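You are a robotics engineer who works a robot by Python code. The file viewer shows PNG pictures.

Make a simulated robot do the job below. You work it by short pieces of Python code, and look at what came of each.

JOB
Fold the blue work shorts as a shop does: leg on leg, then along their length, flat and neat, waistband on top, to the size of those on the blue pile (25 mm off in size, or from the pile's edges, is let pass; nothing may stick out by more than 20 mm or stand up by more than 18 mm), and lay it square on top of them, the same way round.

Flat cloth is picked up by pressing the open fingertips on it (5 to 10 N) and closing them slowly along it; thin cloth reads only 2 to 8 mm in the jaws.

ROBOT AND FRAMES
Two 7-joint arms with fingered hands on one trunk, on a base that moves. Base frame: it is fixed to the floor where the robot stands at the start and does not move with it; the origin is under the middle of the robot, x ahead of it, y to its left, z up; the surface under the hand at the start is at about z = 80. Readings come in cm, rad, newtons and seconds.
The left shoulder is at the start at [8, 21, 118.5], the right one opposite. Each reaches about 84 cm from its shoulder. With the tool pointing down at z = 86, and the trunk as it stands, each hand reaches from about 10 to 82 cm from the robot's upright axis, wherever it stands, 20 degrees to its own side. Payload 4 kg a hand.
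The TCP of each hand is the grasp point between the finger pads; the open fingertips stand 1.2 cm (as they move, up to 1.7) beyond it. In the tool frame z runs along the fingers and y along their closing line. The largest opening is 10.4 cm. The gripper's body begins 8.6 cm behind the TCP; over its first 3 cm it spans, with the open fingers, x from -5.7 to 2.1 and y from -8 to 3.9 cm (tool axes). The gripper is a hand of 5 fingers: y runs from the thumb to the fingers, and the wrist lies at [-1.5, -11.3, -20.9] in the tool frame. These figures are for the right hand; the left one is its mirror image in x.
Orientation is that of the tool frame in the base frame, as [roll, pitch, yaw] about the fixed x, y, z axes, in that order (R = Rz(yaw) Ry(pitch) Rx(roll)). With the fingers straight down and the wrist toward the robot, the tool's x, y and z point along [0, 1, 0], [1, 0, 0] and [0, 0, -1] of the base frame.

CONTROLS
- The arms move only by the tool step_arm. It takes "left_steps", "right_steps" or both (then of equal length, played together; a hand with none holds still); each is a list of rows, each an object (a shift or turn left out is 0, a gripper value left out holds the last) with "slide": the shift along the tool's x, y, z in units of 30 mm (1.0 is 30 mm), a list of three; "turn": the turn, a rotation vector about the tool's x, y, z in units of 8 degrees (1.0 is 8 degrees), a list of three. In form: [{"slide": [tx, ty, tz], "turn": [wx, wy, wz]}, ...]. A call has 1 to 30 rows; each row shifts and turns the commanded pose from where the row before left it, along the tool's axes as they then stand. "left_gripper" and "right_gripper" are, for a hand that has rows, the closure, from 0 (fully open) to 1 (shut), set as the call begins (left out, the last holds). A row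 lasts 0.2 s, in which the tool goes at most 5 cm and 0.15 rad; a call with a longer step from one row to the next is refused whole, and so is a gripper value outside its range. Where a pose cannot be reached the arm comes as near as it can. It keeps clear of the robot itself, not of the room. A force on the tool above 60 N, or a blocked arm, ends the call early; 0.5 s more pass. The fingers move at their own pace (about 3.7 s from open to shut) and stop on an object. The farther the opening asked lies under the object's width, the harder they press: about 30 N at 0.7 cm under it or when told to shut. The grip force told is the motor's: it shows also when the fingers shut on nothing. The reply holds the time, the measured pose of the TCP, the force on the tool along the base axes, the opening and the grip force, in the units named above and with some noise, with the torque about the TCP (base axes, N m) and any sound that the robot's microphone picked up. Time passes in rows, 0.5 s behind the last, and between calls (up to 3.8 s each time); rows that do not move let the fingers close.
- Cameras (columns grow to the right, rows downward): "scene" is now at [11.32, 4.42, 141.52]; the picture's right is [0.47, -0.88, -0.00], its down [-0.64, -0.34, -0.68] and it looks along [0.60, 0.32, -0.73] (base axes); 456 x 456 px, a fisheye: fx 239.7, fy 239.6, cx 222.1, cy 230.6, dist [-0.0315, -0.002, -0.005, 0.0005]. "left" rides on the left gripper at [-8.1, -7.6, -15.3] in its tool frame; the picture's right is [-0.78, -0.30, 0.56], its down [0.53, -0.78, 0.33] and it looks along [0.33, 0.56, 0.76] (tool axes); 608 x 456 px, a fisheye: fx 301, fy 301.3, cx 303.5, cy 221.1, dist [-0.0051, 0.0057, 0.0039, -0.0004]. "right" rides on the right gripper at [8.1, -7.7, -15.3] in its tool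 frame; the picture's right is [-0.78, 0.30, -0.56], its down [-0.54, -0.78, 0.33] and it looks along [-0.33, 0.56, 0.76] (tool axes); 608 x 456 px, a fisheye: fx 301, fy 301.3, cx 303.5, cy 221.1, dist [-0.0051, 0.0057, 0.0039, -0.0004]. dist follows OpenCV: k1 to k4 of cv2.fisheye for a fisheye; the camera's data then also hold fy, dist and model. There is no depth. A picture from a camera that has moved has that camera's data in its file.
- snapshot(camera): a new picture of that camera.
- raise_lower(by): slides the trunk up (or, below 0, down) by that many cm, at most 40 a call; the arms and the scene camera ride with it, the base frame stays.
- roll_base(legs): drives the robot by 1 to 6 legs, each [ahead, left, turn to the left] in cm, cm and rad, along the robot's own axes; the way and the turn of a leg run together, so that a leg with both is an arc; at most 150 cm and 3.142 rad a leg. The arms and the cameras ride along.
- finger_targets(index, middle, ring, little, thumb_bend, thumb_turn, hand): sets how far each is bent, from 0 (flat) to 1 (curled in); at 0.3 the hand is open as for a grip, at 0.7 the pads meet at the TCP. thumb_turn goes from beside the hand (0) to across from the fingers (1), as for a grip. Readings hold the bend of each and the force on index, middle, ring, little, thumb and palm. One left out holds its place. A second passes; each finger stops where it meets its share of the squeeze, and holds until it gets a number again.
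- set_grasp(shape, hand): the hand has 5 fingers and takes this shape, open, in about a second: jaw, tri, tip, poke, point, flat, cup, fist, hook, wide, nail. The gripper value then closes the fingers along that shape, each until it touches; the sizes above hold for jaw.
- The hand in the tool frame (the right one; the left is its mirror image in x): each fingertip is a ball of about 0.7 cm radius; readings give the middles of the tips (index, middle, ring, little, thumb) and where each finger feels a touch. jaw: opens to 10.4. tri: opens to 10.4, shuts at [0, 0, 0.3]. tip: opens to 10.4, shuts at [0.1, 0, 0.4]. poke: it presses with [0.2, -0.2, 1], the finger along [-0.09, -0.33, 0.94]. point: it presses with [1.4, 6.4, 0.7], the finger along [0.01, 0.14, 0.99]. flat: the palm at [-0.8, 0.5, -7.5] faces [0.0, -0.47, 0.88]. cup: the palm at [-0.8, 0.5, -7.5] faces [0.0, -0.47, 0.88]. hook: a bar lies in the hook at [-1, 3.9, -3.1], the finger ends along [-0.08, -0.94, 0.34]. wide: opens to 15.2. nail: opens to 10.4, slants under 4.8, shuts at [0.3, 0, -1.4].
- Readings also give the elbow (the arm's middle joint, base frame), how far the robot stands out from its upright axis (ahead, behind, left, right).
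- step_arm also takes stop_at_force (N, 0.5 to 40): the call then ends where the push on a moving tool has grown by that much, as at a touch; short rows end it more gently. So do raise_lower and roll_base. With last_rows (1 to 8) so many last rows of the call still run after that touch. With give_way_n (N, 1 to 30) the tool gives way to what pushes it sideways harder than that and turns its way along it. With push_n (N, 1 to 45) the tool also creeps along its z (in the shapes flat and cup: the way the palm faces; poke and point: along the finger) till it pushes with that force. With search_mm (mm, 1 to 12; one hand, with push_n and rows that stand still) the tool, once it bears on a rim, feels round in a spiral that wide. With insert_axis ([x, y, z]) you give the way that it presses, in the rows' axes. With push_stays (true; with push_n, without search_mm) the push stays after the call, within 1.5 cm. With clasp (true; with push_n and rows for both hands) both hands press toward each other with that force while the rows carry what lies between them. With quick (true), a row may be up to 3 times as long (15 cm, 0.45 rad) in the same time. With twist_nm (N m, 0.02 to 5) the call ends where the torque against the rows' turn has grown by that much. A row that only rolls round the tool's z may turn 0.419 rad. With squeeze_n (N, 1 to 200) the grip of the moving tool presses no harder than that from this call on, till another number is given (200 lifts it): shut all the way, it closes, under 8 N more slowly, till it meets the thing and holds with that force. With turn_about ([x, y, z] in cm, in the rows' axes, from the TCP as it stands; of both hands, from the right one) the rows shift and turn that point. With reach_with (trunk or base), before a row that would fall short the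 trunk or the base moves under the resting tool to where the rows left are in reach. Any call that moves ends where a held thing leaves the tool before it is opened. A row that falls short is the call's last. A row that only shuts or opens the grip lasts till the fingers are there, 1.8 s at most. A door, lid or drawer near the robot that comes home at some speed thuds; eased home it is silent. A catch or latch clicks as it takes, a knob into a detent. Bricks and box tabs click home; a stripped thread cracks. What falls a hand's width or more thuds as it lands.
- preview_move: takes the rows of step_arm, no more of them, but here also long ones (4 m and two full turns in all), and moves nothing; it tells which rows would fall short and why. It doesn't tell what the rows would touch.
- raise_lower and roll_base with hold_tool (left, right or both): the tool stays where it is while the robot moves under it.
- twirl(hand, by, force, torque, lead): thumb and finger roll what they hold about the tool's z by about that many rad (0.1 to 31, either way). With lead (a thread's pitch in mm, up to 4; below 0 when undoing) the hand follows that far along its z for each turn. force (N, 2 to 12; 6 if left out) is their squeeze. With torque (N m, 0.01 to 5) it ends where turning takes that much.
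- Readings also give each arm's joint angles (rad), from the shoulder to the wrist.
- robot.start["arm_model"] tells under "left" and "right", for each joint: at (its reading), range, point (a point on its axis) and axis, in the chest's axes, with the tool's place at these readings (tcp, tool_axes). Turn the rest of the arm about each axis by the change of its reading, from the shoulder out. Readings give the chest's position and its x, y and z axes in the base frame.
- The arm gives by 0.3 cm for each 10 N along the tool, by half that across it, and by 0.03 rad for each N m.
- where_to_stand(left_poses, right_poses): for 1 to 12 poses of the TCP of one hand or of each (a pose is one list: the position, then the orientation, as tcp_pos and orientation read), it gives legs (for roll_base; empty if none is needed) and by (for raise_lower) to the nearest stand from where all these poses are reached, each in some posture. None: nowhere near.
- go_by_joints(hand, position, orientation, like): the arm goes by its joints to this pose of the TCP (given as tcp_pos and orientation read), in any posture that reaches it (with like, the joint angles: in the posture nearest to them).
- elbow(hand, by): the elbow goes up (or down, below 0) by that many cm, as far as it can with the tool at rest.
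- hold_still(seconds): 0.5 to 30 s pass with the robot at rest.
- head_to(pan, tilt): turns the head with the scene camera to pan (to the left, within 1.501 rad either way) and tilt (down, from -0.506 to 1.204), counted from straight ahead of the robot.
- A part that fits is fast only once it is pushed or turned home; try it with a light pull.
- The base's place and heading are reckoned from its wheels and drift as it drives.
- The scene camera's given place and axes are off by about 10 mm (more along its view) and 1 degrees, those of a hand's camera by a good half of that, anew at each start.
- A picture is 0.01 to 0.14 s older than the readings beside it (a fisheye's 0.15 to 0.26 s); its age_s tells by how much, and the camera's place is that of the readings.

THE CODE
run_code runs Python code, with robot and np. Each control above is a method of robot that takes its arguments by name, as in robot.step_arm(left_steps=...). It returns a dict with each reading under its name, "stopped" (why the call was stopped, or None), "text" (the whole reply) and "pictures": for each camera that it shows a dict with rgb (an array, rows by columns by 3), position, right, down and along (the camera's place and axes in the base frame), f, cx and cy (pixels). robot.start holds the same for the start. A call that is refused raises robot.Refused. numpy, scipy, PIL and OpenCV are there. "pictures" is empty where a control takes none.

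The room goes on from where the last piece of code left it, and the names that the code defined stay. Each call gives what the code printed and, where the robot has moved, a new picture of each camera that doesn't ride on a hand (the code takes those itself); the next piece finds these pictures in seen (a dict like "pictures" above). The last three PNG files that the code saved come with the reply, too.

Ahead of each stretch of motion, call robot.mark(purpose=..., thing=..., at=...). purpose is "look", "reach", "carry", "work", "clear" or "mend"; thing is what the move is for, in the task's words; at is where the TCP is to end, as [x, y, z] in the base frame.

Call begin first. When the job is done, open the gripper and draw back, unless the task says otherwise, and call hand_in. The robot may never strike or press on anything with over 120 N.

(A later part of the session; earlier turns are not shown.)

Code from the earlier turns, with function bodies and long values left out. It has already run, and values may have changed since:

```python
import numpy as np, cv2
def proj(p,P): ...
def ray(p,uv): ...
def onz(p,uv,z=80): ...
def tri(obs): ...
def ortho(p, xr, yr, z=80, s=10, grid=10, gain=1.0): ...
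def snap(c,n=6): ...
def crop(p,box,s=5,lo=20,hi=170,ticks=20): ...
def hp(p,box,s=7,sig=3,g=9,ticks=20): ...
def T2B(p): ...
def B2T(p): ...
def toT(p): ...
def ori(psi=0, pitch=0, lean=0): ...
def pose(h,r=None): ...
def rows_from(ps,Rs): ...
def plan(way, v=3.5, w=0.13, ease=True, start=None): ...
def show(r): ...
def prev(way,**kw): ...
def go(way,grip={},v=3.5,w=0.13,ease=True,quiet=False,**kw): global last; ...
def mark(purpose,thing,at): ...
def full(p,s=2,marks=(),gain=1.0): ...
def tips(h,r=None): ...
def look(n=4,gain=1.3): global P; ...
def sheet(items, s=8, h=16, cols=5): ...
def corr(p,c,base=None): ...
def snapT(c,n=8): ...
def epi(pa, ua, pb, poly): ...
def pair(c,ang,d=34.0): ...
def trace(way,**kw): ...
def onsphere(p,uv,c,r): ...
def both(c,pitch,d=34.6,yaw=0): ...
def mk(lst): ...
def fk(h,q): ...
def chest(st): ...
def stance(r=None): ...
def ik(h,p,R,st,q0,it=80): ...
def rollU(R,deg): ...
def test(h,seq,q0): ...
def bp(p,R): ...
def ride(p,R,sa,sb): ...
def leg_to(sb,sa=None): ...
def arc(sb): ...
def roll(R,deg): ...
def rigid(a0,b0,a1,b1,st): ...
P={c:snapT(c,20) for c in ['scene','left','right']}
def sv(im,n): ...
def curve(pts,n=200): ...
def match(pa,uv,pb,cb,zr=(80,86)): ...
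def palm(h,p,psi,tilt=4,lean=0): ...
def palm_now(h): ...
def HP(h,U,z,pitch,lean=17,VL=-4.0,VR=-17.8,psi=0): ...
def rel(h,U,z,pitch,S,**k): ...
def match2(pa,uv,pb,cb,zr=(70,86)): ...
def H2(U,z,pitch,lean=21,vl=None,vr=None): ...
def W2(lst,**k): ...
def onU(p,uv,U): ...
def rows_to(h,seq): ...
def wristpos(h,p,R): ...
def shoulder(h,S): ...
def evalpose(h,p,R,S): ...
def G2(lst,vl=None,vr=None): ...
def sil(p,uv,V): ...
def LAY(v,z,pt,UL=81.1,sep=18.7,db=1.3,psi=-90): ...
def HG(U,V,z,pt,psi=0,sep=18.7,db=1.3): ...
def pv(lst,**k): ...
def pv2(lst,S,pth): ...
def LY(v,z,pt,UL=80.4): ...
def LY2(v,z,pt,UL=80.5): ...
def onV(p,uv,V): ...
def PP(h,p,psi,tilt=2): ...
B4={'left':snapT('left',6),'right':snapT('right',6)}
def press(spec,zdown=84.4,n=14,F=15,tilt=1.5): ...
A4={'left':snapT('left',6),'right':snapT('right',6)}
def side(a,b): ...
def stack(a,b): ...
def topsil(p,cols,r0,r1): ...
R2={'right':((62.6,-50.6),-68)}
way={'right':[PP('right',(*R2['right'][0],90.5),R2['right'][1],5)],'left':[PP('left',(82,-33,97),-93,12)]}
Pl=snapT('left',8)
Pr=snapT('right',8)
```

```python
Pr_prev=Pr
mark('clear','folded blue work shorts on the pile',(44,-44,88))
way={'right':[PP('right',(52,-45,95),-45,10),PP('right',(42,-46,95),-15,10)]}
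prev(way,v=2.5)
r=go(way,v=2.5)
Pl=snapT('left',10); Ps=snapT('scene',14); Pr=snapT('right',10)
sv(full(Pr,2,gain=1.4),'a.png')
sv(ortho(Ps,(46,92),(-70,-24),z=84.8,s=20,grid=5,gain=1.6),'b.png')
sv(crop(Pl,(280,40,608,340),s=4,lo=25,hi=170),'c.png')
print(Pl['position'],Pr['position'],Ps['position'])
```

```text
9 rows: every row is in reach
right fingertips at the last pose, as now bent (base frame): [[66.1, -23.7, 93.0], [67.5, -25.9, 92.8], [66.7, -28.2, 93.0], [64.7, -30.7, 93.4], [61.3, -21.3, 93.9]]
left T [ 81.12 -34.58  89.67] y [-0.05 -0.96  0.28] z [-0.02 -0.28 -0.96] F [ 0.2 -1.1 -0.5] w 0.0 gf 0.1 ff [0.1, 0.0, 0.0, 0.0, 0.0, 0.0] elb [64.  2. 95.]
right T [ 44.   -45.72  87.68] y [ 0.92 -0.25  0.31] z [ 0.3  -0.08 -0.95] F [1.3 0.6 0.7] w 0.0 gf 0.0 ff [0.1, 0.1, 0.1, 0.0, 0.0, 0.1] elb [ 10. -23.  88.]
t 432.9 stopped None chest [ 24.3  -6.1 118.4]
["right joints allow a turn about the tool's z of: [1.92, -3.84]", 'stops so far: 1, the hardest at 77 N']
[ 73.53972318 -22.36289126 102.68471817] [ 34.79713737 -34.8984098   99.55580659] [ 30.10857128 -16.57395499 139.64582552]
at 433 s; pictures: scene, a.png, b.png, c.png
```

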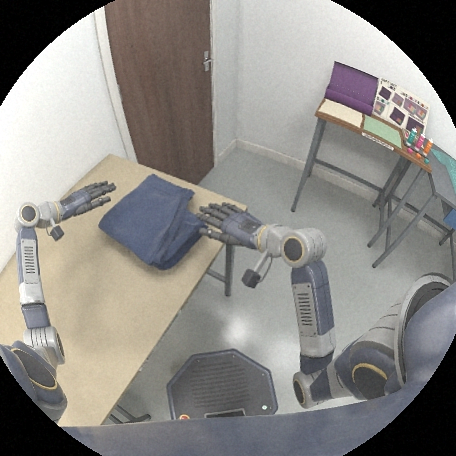

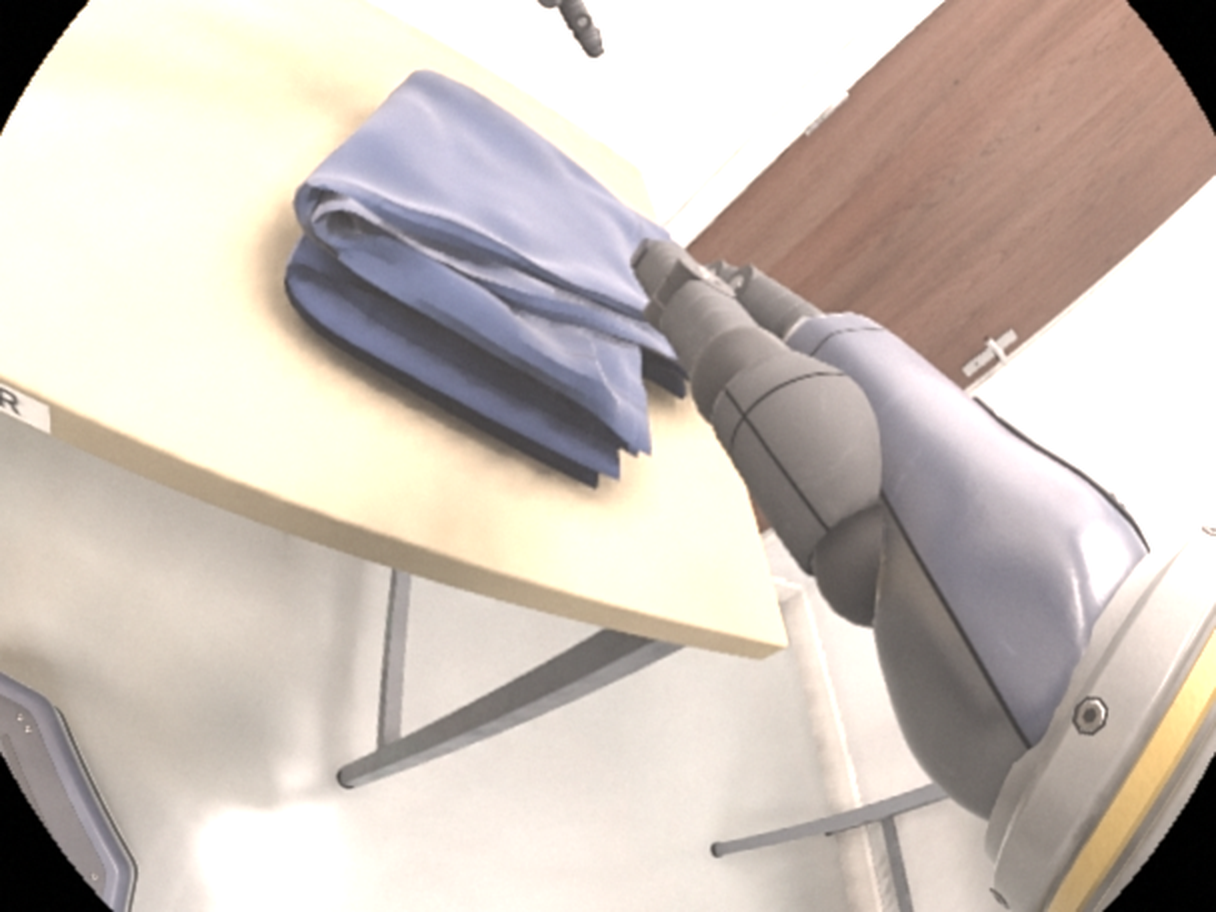

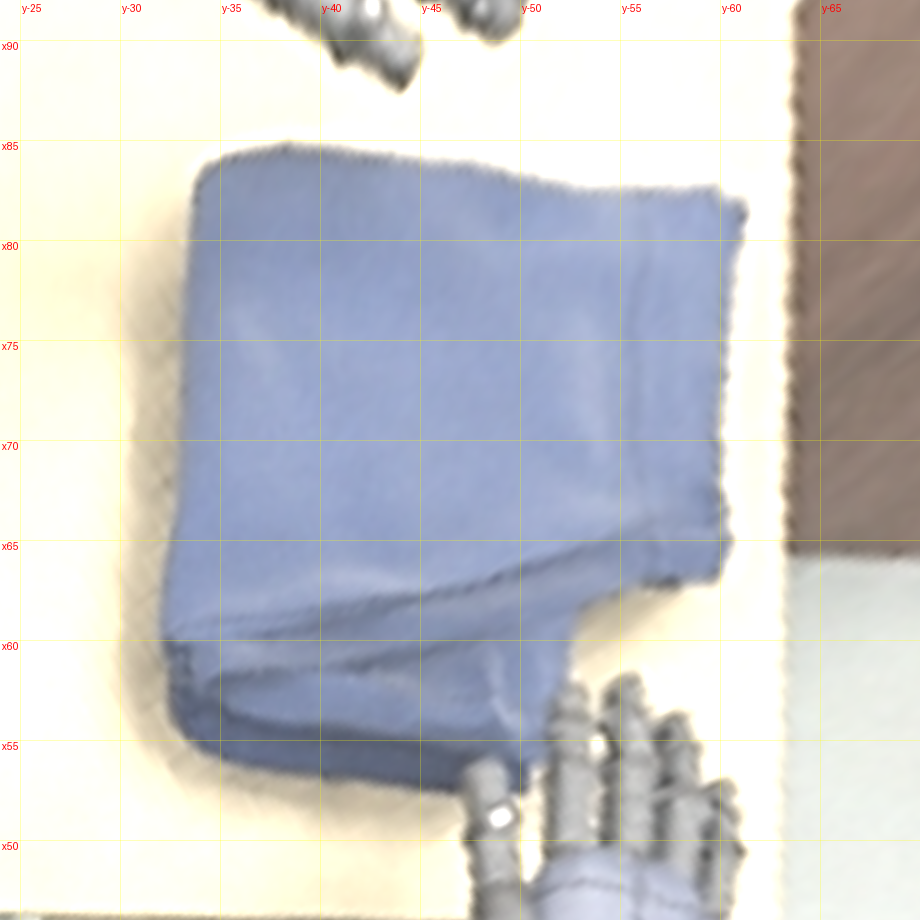

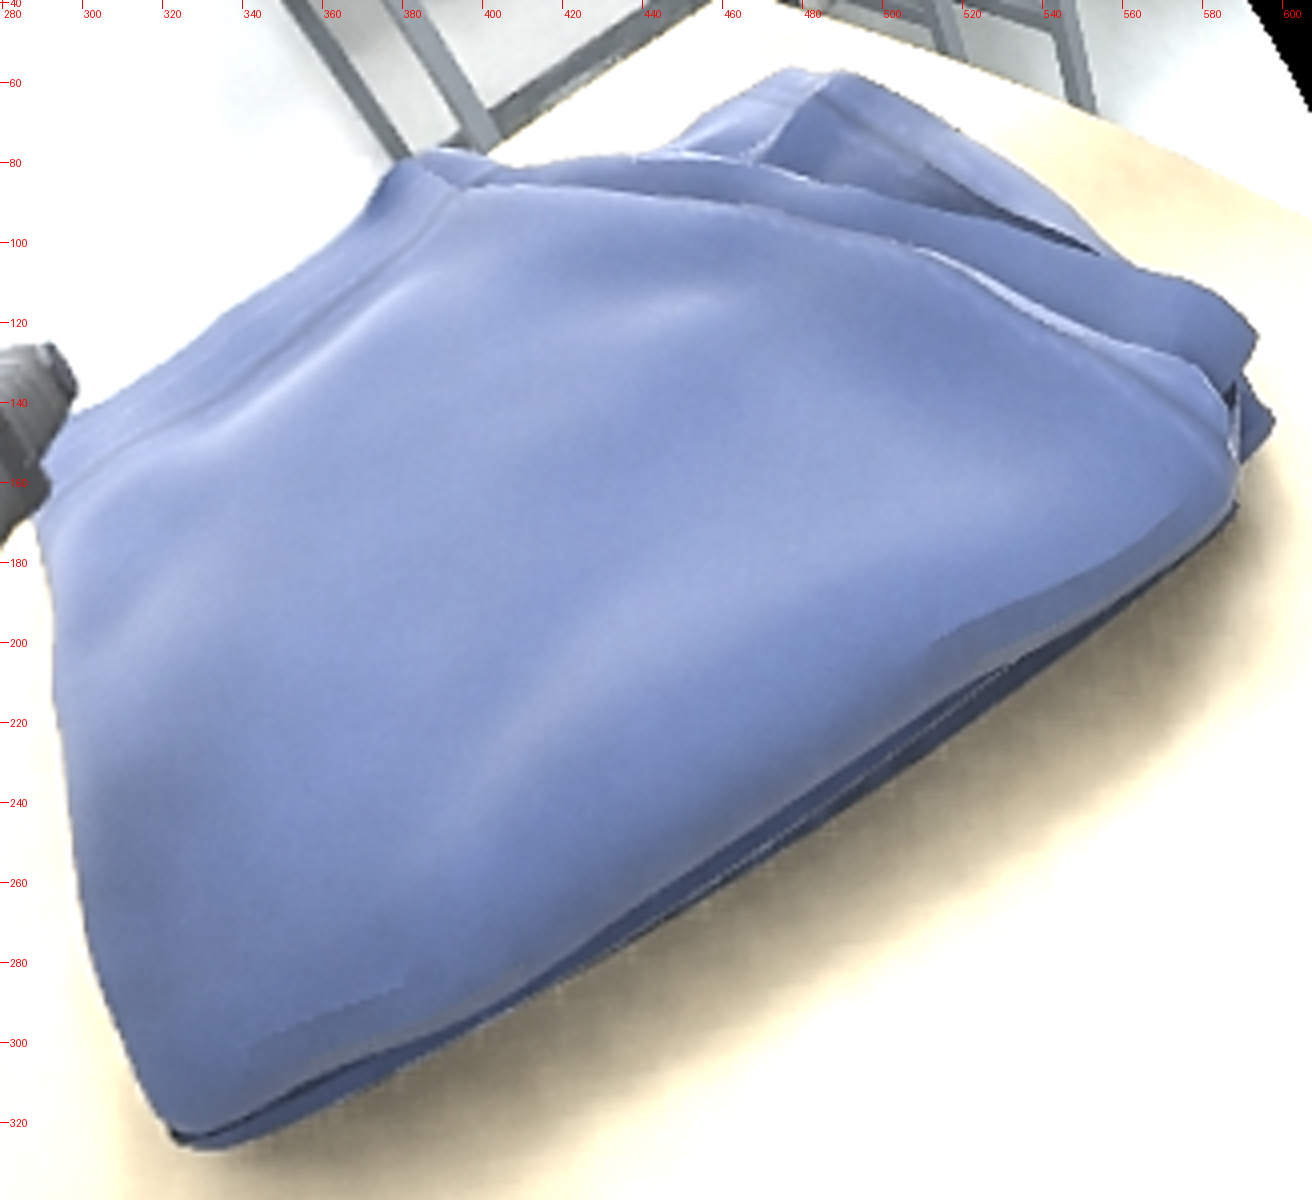

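```python
look(8)
sv(ortho(P['scene'],(45,95),(-72,-22),z=85.3,s=16,grid=10,gain=1.4),'b.png')
prev({'left':[PP('left',(74,-14,99),-80,12)]},v=2.5)
```

```text
9 rows: every row is in reach
left fingertips at the last pose, as now bent (base frame): [[77.6, 5.1, 96.6], [80.0, 5.5, 95.9], [81.5, 7.3, 96.6], [82.0, 10.5, 97.2], [72.8, 7.4, 97.7]]
at 433 s; pictures: scene, a.png, c.png, b.png
```

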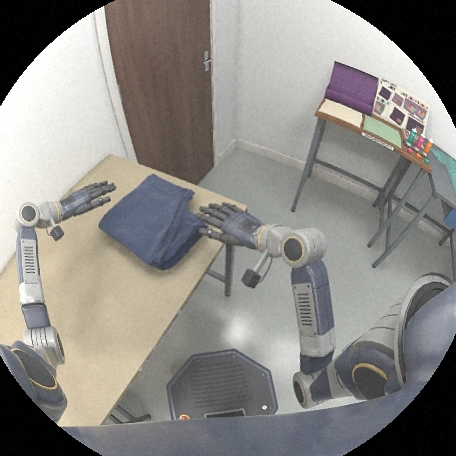

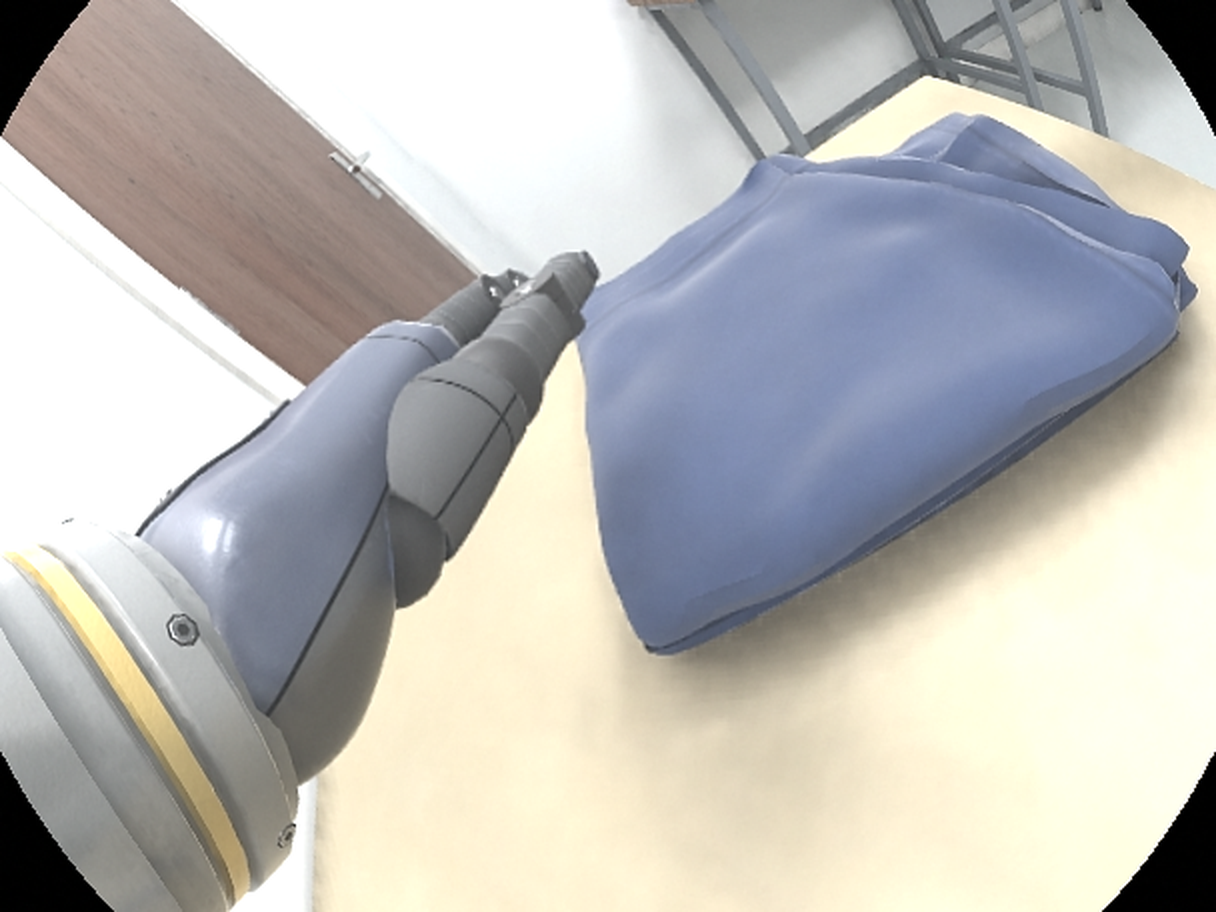

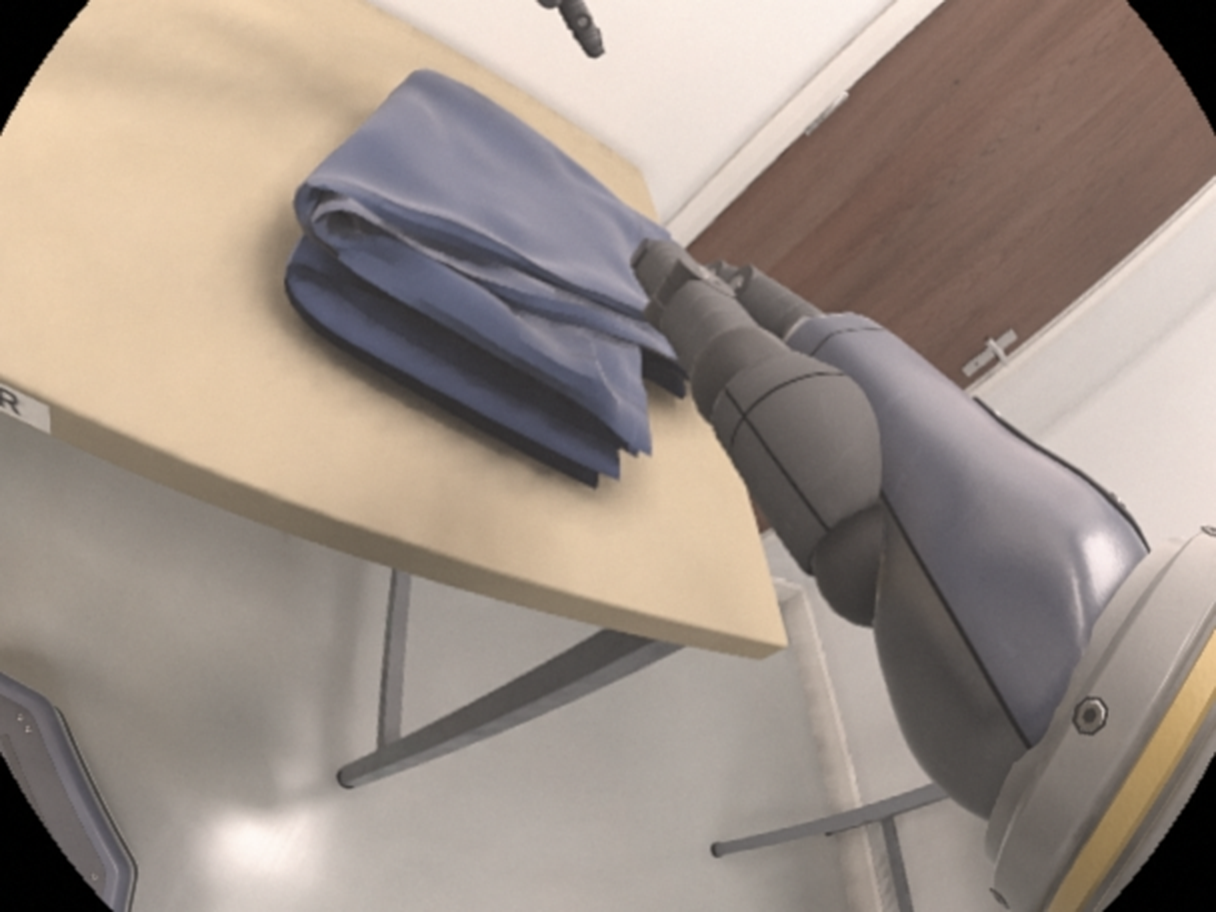

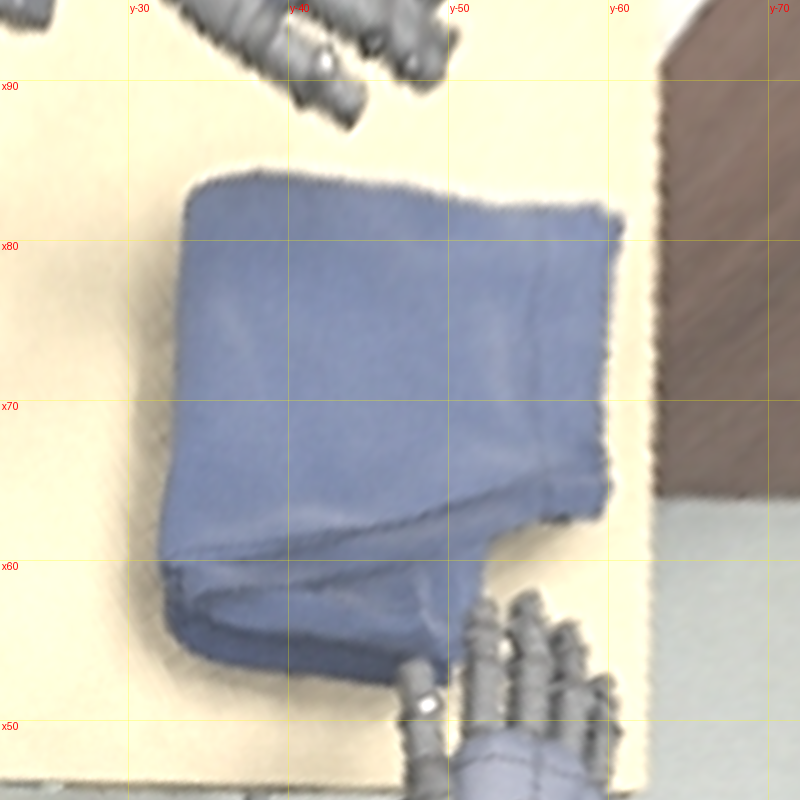

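```python
crop(P['right'],(130,70,350,255),s=6,lo=10,hi=190,ticks=10).save('a.png')
crop(P['left'],(440,40,608,190),s=7,lo=20,hi=190,ticks=10).save('b.png')
crop(P['scene'],(90,165,220,280),s=9,lo=20,hi=170,ticks=10).save('c.png')
```

```text
at 433 s; pictures: a.png, b.png, c.png
```

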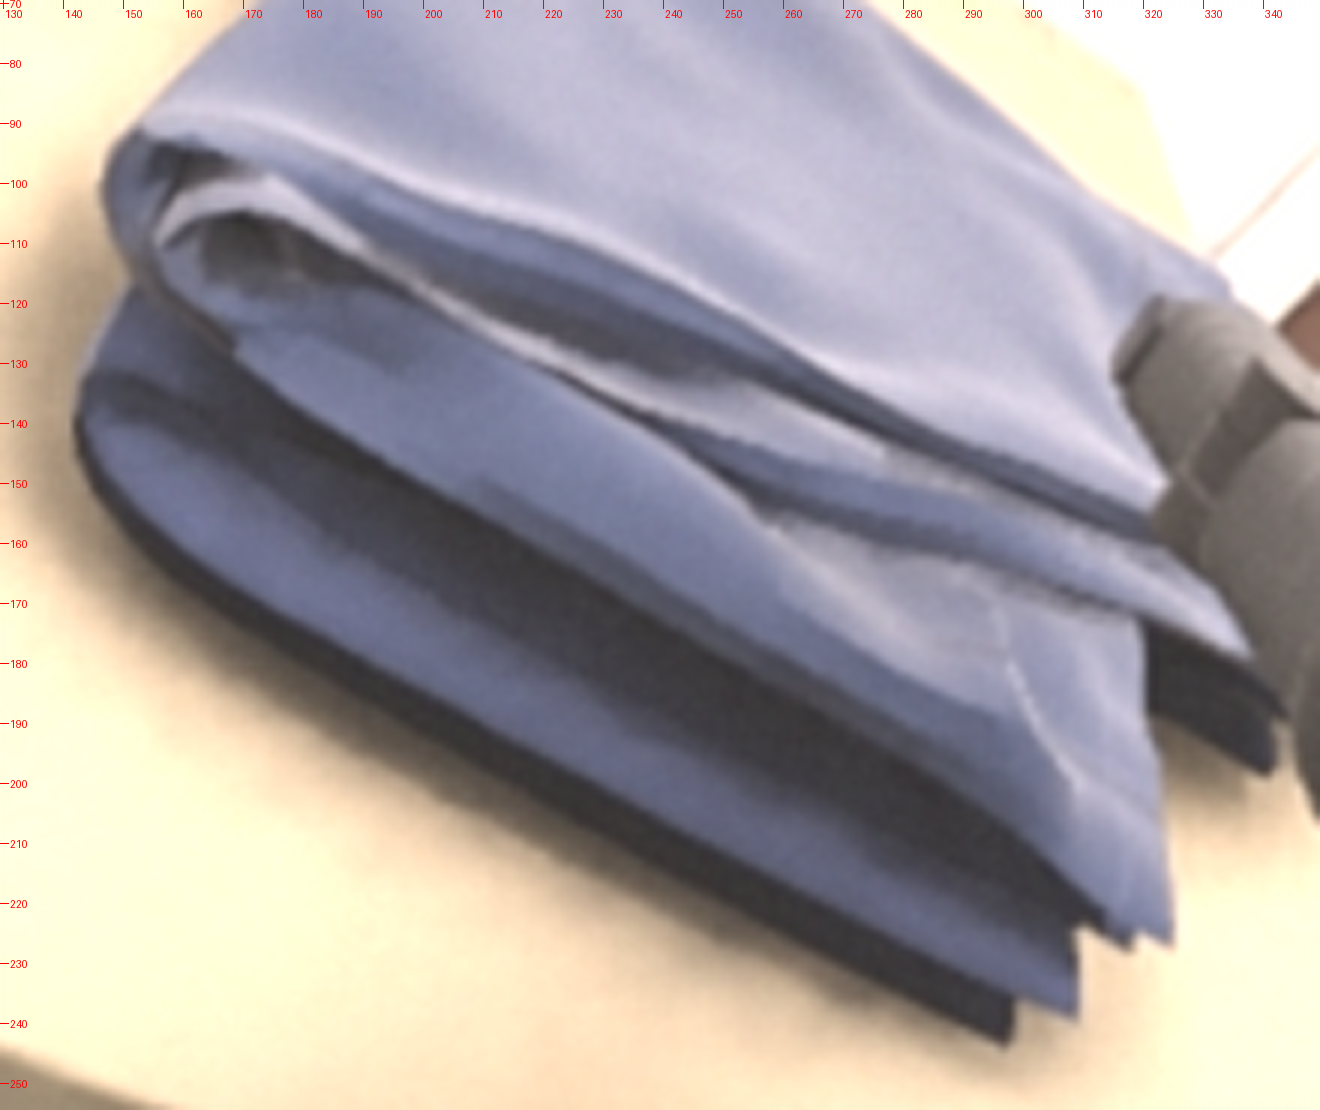

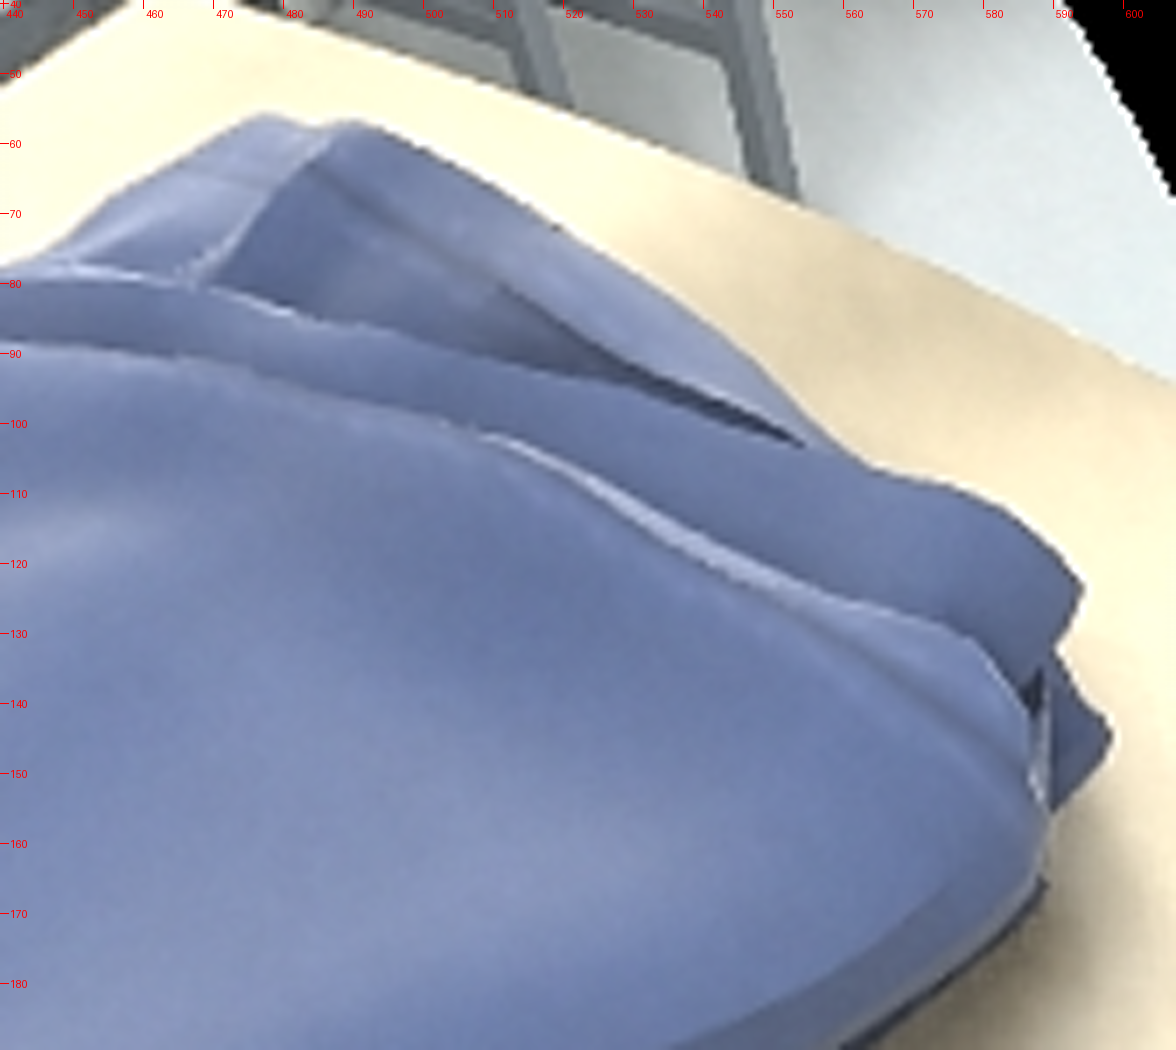

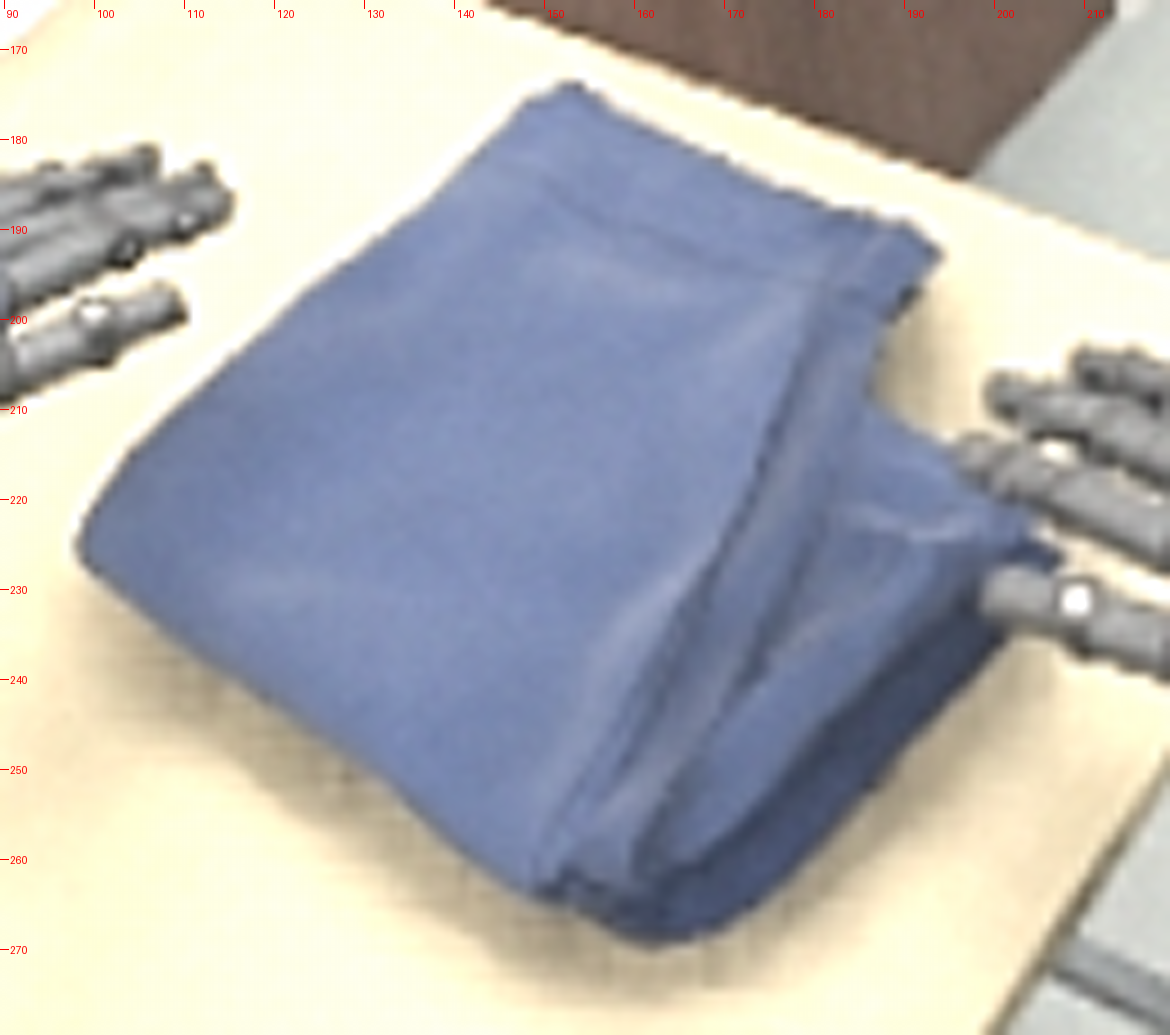

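```python
R_,L_,S_=P['right'],P['left'],P['scene']
print(tri([(R_,(153,91)),(L_,(586,142))]))
print(tri([(R_,(160,89)),(L_,(578,131))]))
print(tri([(R_,(157,108)),(L_,(594,124))]))
print(tri([(R_,(308,200)),(L_,(487,58))]))
# seam curve: intersect left rays with the surface of right rays
def curve_int(pa,ca,pb,cb):
    ca=np.array(ca,float); cb=np.array(cb,float)
    t=np.linspace(0,len(cb)-1,400); cbb=np.stack([np.interp(t,np.arange(len(cb)),cb[:,i]) for i in (0,1)],1)
    for uv in ca:
        d=np.array(ray(pa,uv)); s=np.linspace(10,60,1000); X=pa['position']+s[:,None]*d
        q=proj(pb,X); D=np.linalg.norm(q[:,None]-cbb[None],axis=2); i,j=np.unravel_index(D.argmin(),D.shape)
        print(uv,np.round(X[i],1),round(D.min(),1),np.round(cbb[j]))
print('top seam')
curve_int(L_,[(584,140),(578,131),(565,127),(550,122),(535,113),(520,105),(505,100),(480,94),(460,90),(440,88)],R_,[(147,100),(152,91),(160,90),(170,91),(185,97),(200,102),(220,108),(240,117),(260,127),(280,138),(300,146),(322,154)])
print('second seam')
curve_int(L_,[(594,124),(585,114),(575,109),(562,106),(545,99),(520,93),(490,86),(460,80)],R_,[(156,109),(162,105),(172,105),(185,112),(200,120),(220,131),(240,141),(260,150),(280,157),(300,165),(320,172)])
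```

```text
(array([ 59.43584631, -32.68466393,  85.5695731 ]), [array([ 1.9, -0. ]), array([2. , 1.3])])
(array([ 59.45092815, -33.3098171 ,  86.12444774]), [array([ 3.4, -0.1]), array([3.5, 2.4])])
(array([ 57.29949141, -33.65710312,  85.39646727]), [array([-0.2,  0. ]), array([-0.2, -0.1])])
(array([ 55.07837621, -49.67149066,  85.07462164]), [array([-1.6,  0.6]), array([-1. , -1.1])])
top seam
[584. 140.] [ 59.5 -33.   85.8] 0.3 [159.  90.]
[578. 131.] [ 59.4 -33.7  86.1] 0.1 [167.  91.]
[565. 127.] [ 59.8 -34.7  86.1] 0.1 [178.  94.]
[550. 122.] [ 60.1 -36.   86.1] 0.1 [190.  99.]
[535. 113.] [ 60.3 -37.5  86.3] 0.2 [205. 104.]
[520. 105.] [ 60.5 -39.   86.5] 0.2 [221. 108.]
[505. 100.] [ 60.7 -40.6  86.4] 0.2 [235. 115.]
[480.  94.] [ 61.3 -43.4  86.3] 0.1 [259. 126.]
[460.  90.] [ 61.9 -46.1  86. ] 0.2 [279. 137.]
[440.  88.] [ 62.7 -48.7  85.9] 0.2 [296. 145.]
second seam
[594. 124.] [ 57.3 -33.7  85.4] 0.1 [157. 109.]
[585. 114.] [ 57.5 -34.4  86. ] 0.2 [168. 105.]
[575. 109.] [ 57.6 -35.3  86.1] 0.2 [178. 108.]
[562. 106.] [ 57.8 -36.6  85.9] 0.2 [190. 115.]
[545.  99.] [ 57.9 -38.4  85.8] 0.2 [208. 125.]
[520.  93.] [ 58.4 -41.2  85.5] 0.3 [233. 138.]
[490.  86.] [ 59.1 -44.8  85.3] 0.1 [264. 152.]
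[460.  80.] [ 60.1 -48.7  85.2] 0.1 [295. 163.]
at 433 s; pictures: none, as the robot has not moved
```

```python
print(palm_now('left'),palm_now('right'))
print(pose('left'),pose('right'))
```

```text
[ 82.02228394 -33.02634261  97.01353405] [ 41.99938395 -46.00988244  94.96478444]
(array([ 81.12420745, -34.57746038,  89.67      ]), array([[ 0.99859529, -0.05032389, -0.01658163],
       [-0.05294756, -0.95957296, -0.27643497],
       [-0.002     ,  0.27692462, -0.96088956]])) (array([ 43.99643202, -45.72054756,  87.68      ]), array([[ 2.60720812e-01,  9.17734941e-01,  2.99645185e-01],
       [ 9.65414242e-01, -2.47844488e-01, -8.09225020e-02],
       [-2.77555756e-17,  3.10379910e-01, -9.50612598e-01]]))
at 433 s; pictures: none, as the robot has not moved
```

```python
wl=PP('left',(76,-18,101),-88,12); wr=PP('right',(34,-46,99),-15,10)
prev({'left':[wl],'right':[wr]},v=2.5)
```

```text
8 rows: every row is in reach
left fingertips at the last pose, as now bent (base frame): [[79.5, 1.7, 98.6], [82.0, 1.8, 97.9], [83.7, 3.3, 98.6], [84.7, 6.4, 99.2], [75.2, 4.7, 99.7]]
right fingertips at the last pose, as now bent (base frame): [[58.7, -26.7, 97.1], [60.1, -28.8, 96.8], [59.3, -31.1, 97.0], [57.3, -33.6, 97.5], [54.0, -24.5, 97.9]]
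at 433 s; pictures: scene
```

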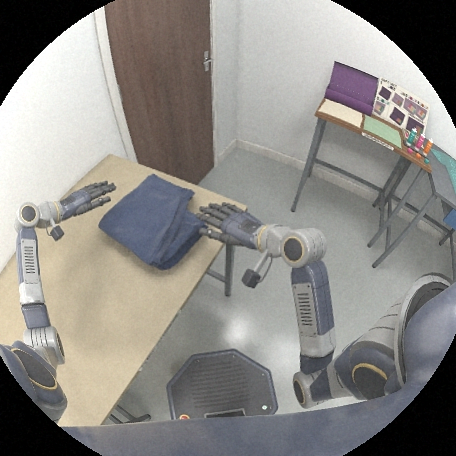

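```python
mark('clear','blue work shorts',wl[0])
go({'left':[wl],'right':[wr]},v=2.5)
look(8)
sv(ortho(P['scene'],(45,95),(-72,-22),z=85.3,s=16,grid=10,gain=1.4),'b.png')
```

```text
left T [ 75.32 -19.63  93.59] y [ 0.03 -0.96  0.28] z [ 0.01 -0.28 -0.96] F [ 0.4 -1.7 -0.2] w 0.0 gf 0.1 ff [0.0, 0.0, 0.0, 0.0, 0.0, 0.0] elb [56.  7. 91.]
right T [ 36.08 -45.7   91.68] y [ 0.92 -0.25  0.31] z [ 0.3  -0.08 -0.95] F [ 2.1 -0.5  0.9] w 0.0 gf 0.0 ff [0.0, 0.0, 0.0, 0.0, 0.0, 0.0] elb [ 10. -21.  89.]
t 435.7 stopped None chest [ 24.2  -6.1 118.4]
["left joints allow a turn about the tool's z of: [2.793, -1.745]", "right joints allow a turn about the tool's z of: [1.745, -0.698]", 'stops so far: 1, the hardest at 77 N']
at 436 s; pictures: scene, a.png, c.png, b.png
```

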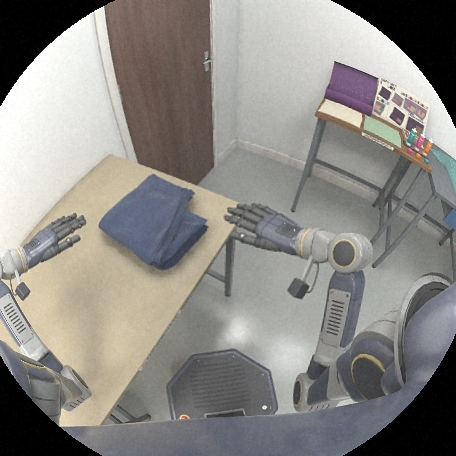

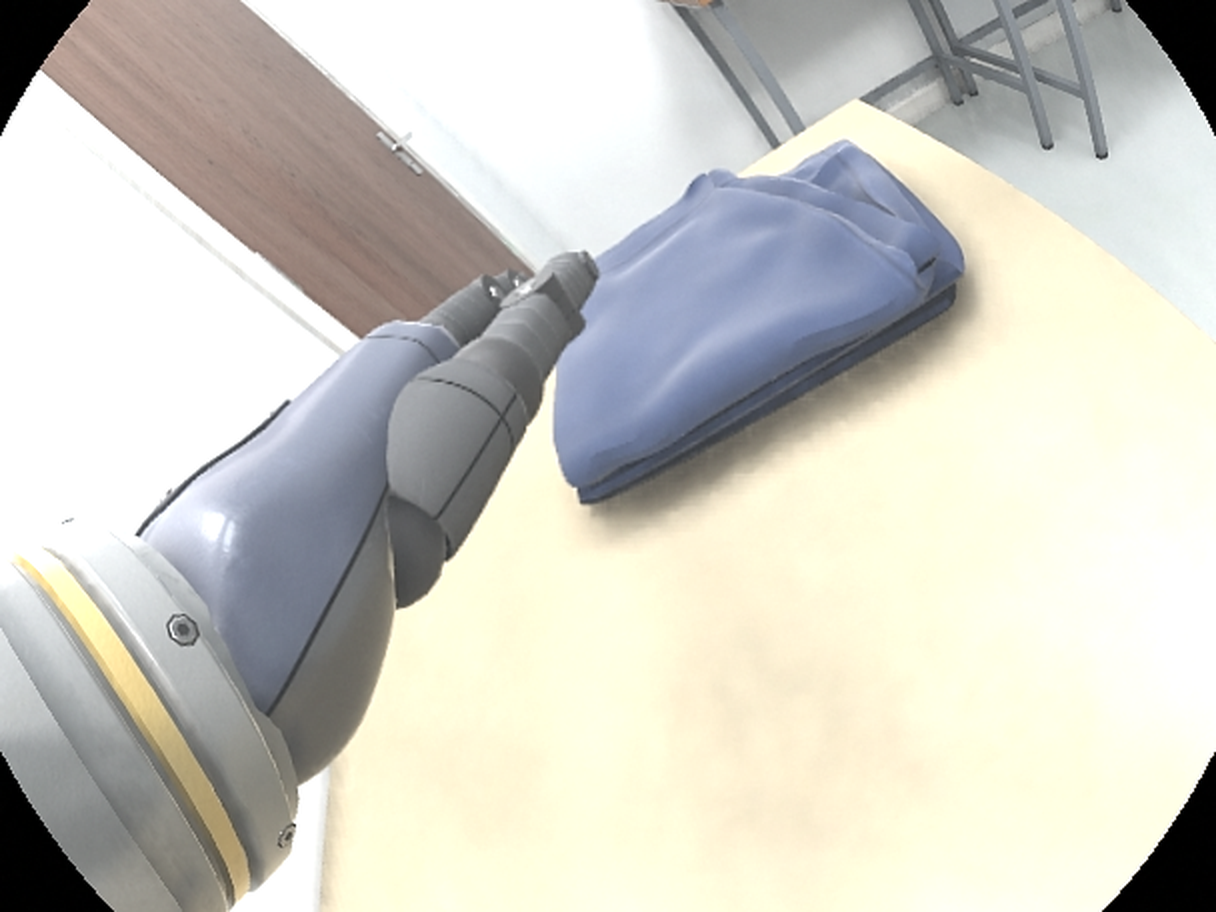

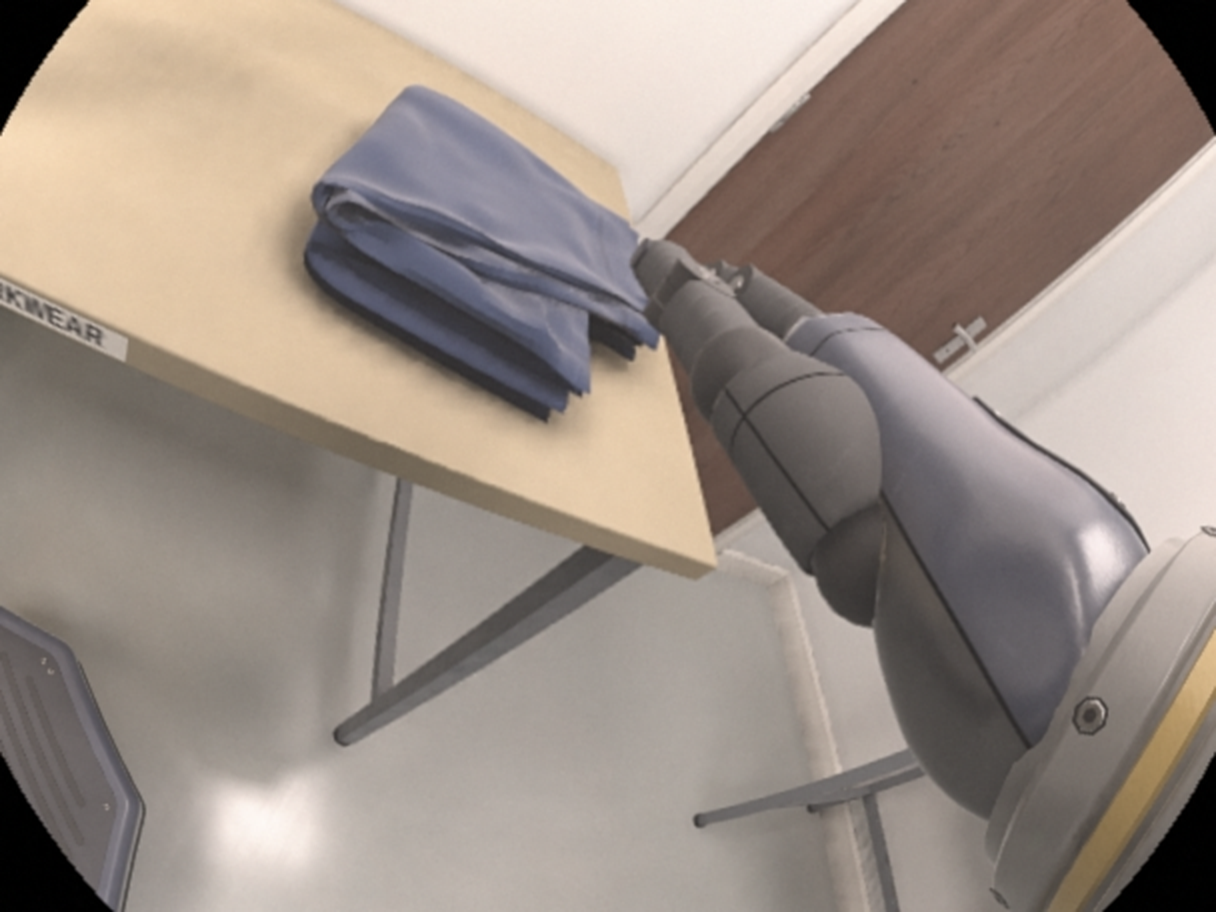

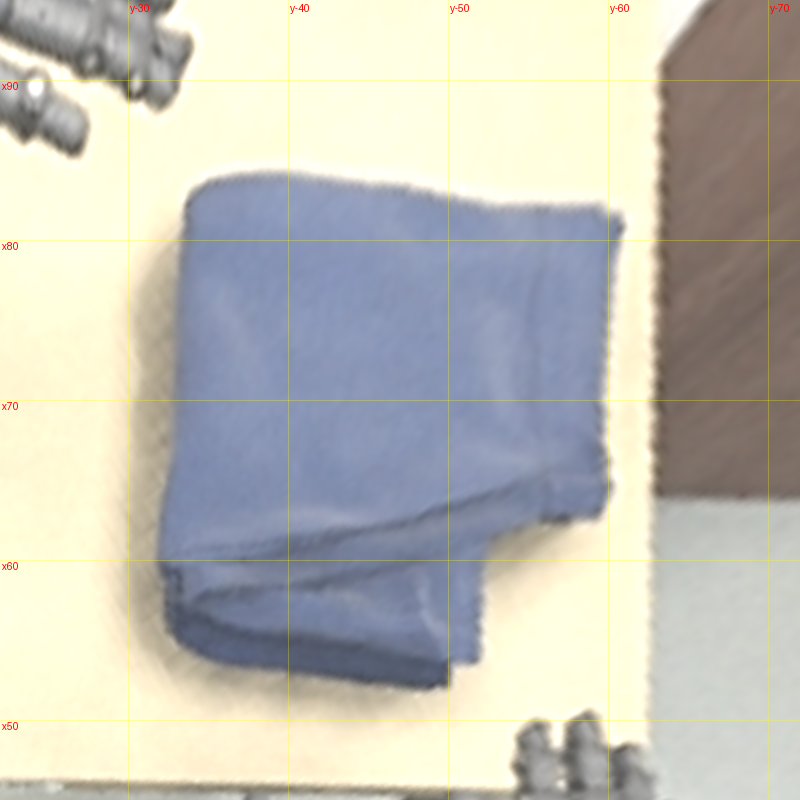

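```python
crop(P['right'],(270,100,345,190),s=12,lo=10,hi=190,ticks=5).save('a.png')
crop(P['left'],(300,60,440,140),s=9,lo=20,hi=190,ticks=5).save('b.png')
crop(P['scene'],(165,175,215,235),s=16,lo=20,hi=170,ticks=5).save('c.png')
for z in (84,85,86,87): print(z,np.round(onz(P['left'],(352,87),z),1),np.round(proj(P['right'],onz(P['left'],(352,87),z)),1),np.round(proj(P['scene'],onz(P['left'],(352,87),z)),1))
```

```text
84 [ 65.2 -62.6  84. ] [334.4 172.5] [193.2 186.9]
85 [ 65.3 -60.2  85. ] [327.7 162. ] [188.8 189.2]
86 [ 65.3 -57.8  86. ] [320.5 150.8] [184.2 191.7]
87 [ 65.4 -55.3  87. ] [312.9 139. ] [179.3 194.4]
at 436 s; pictures: a.png, b.png, c.png
```

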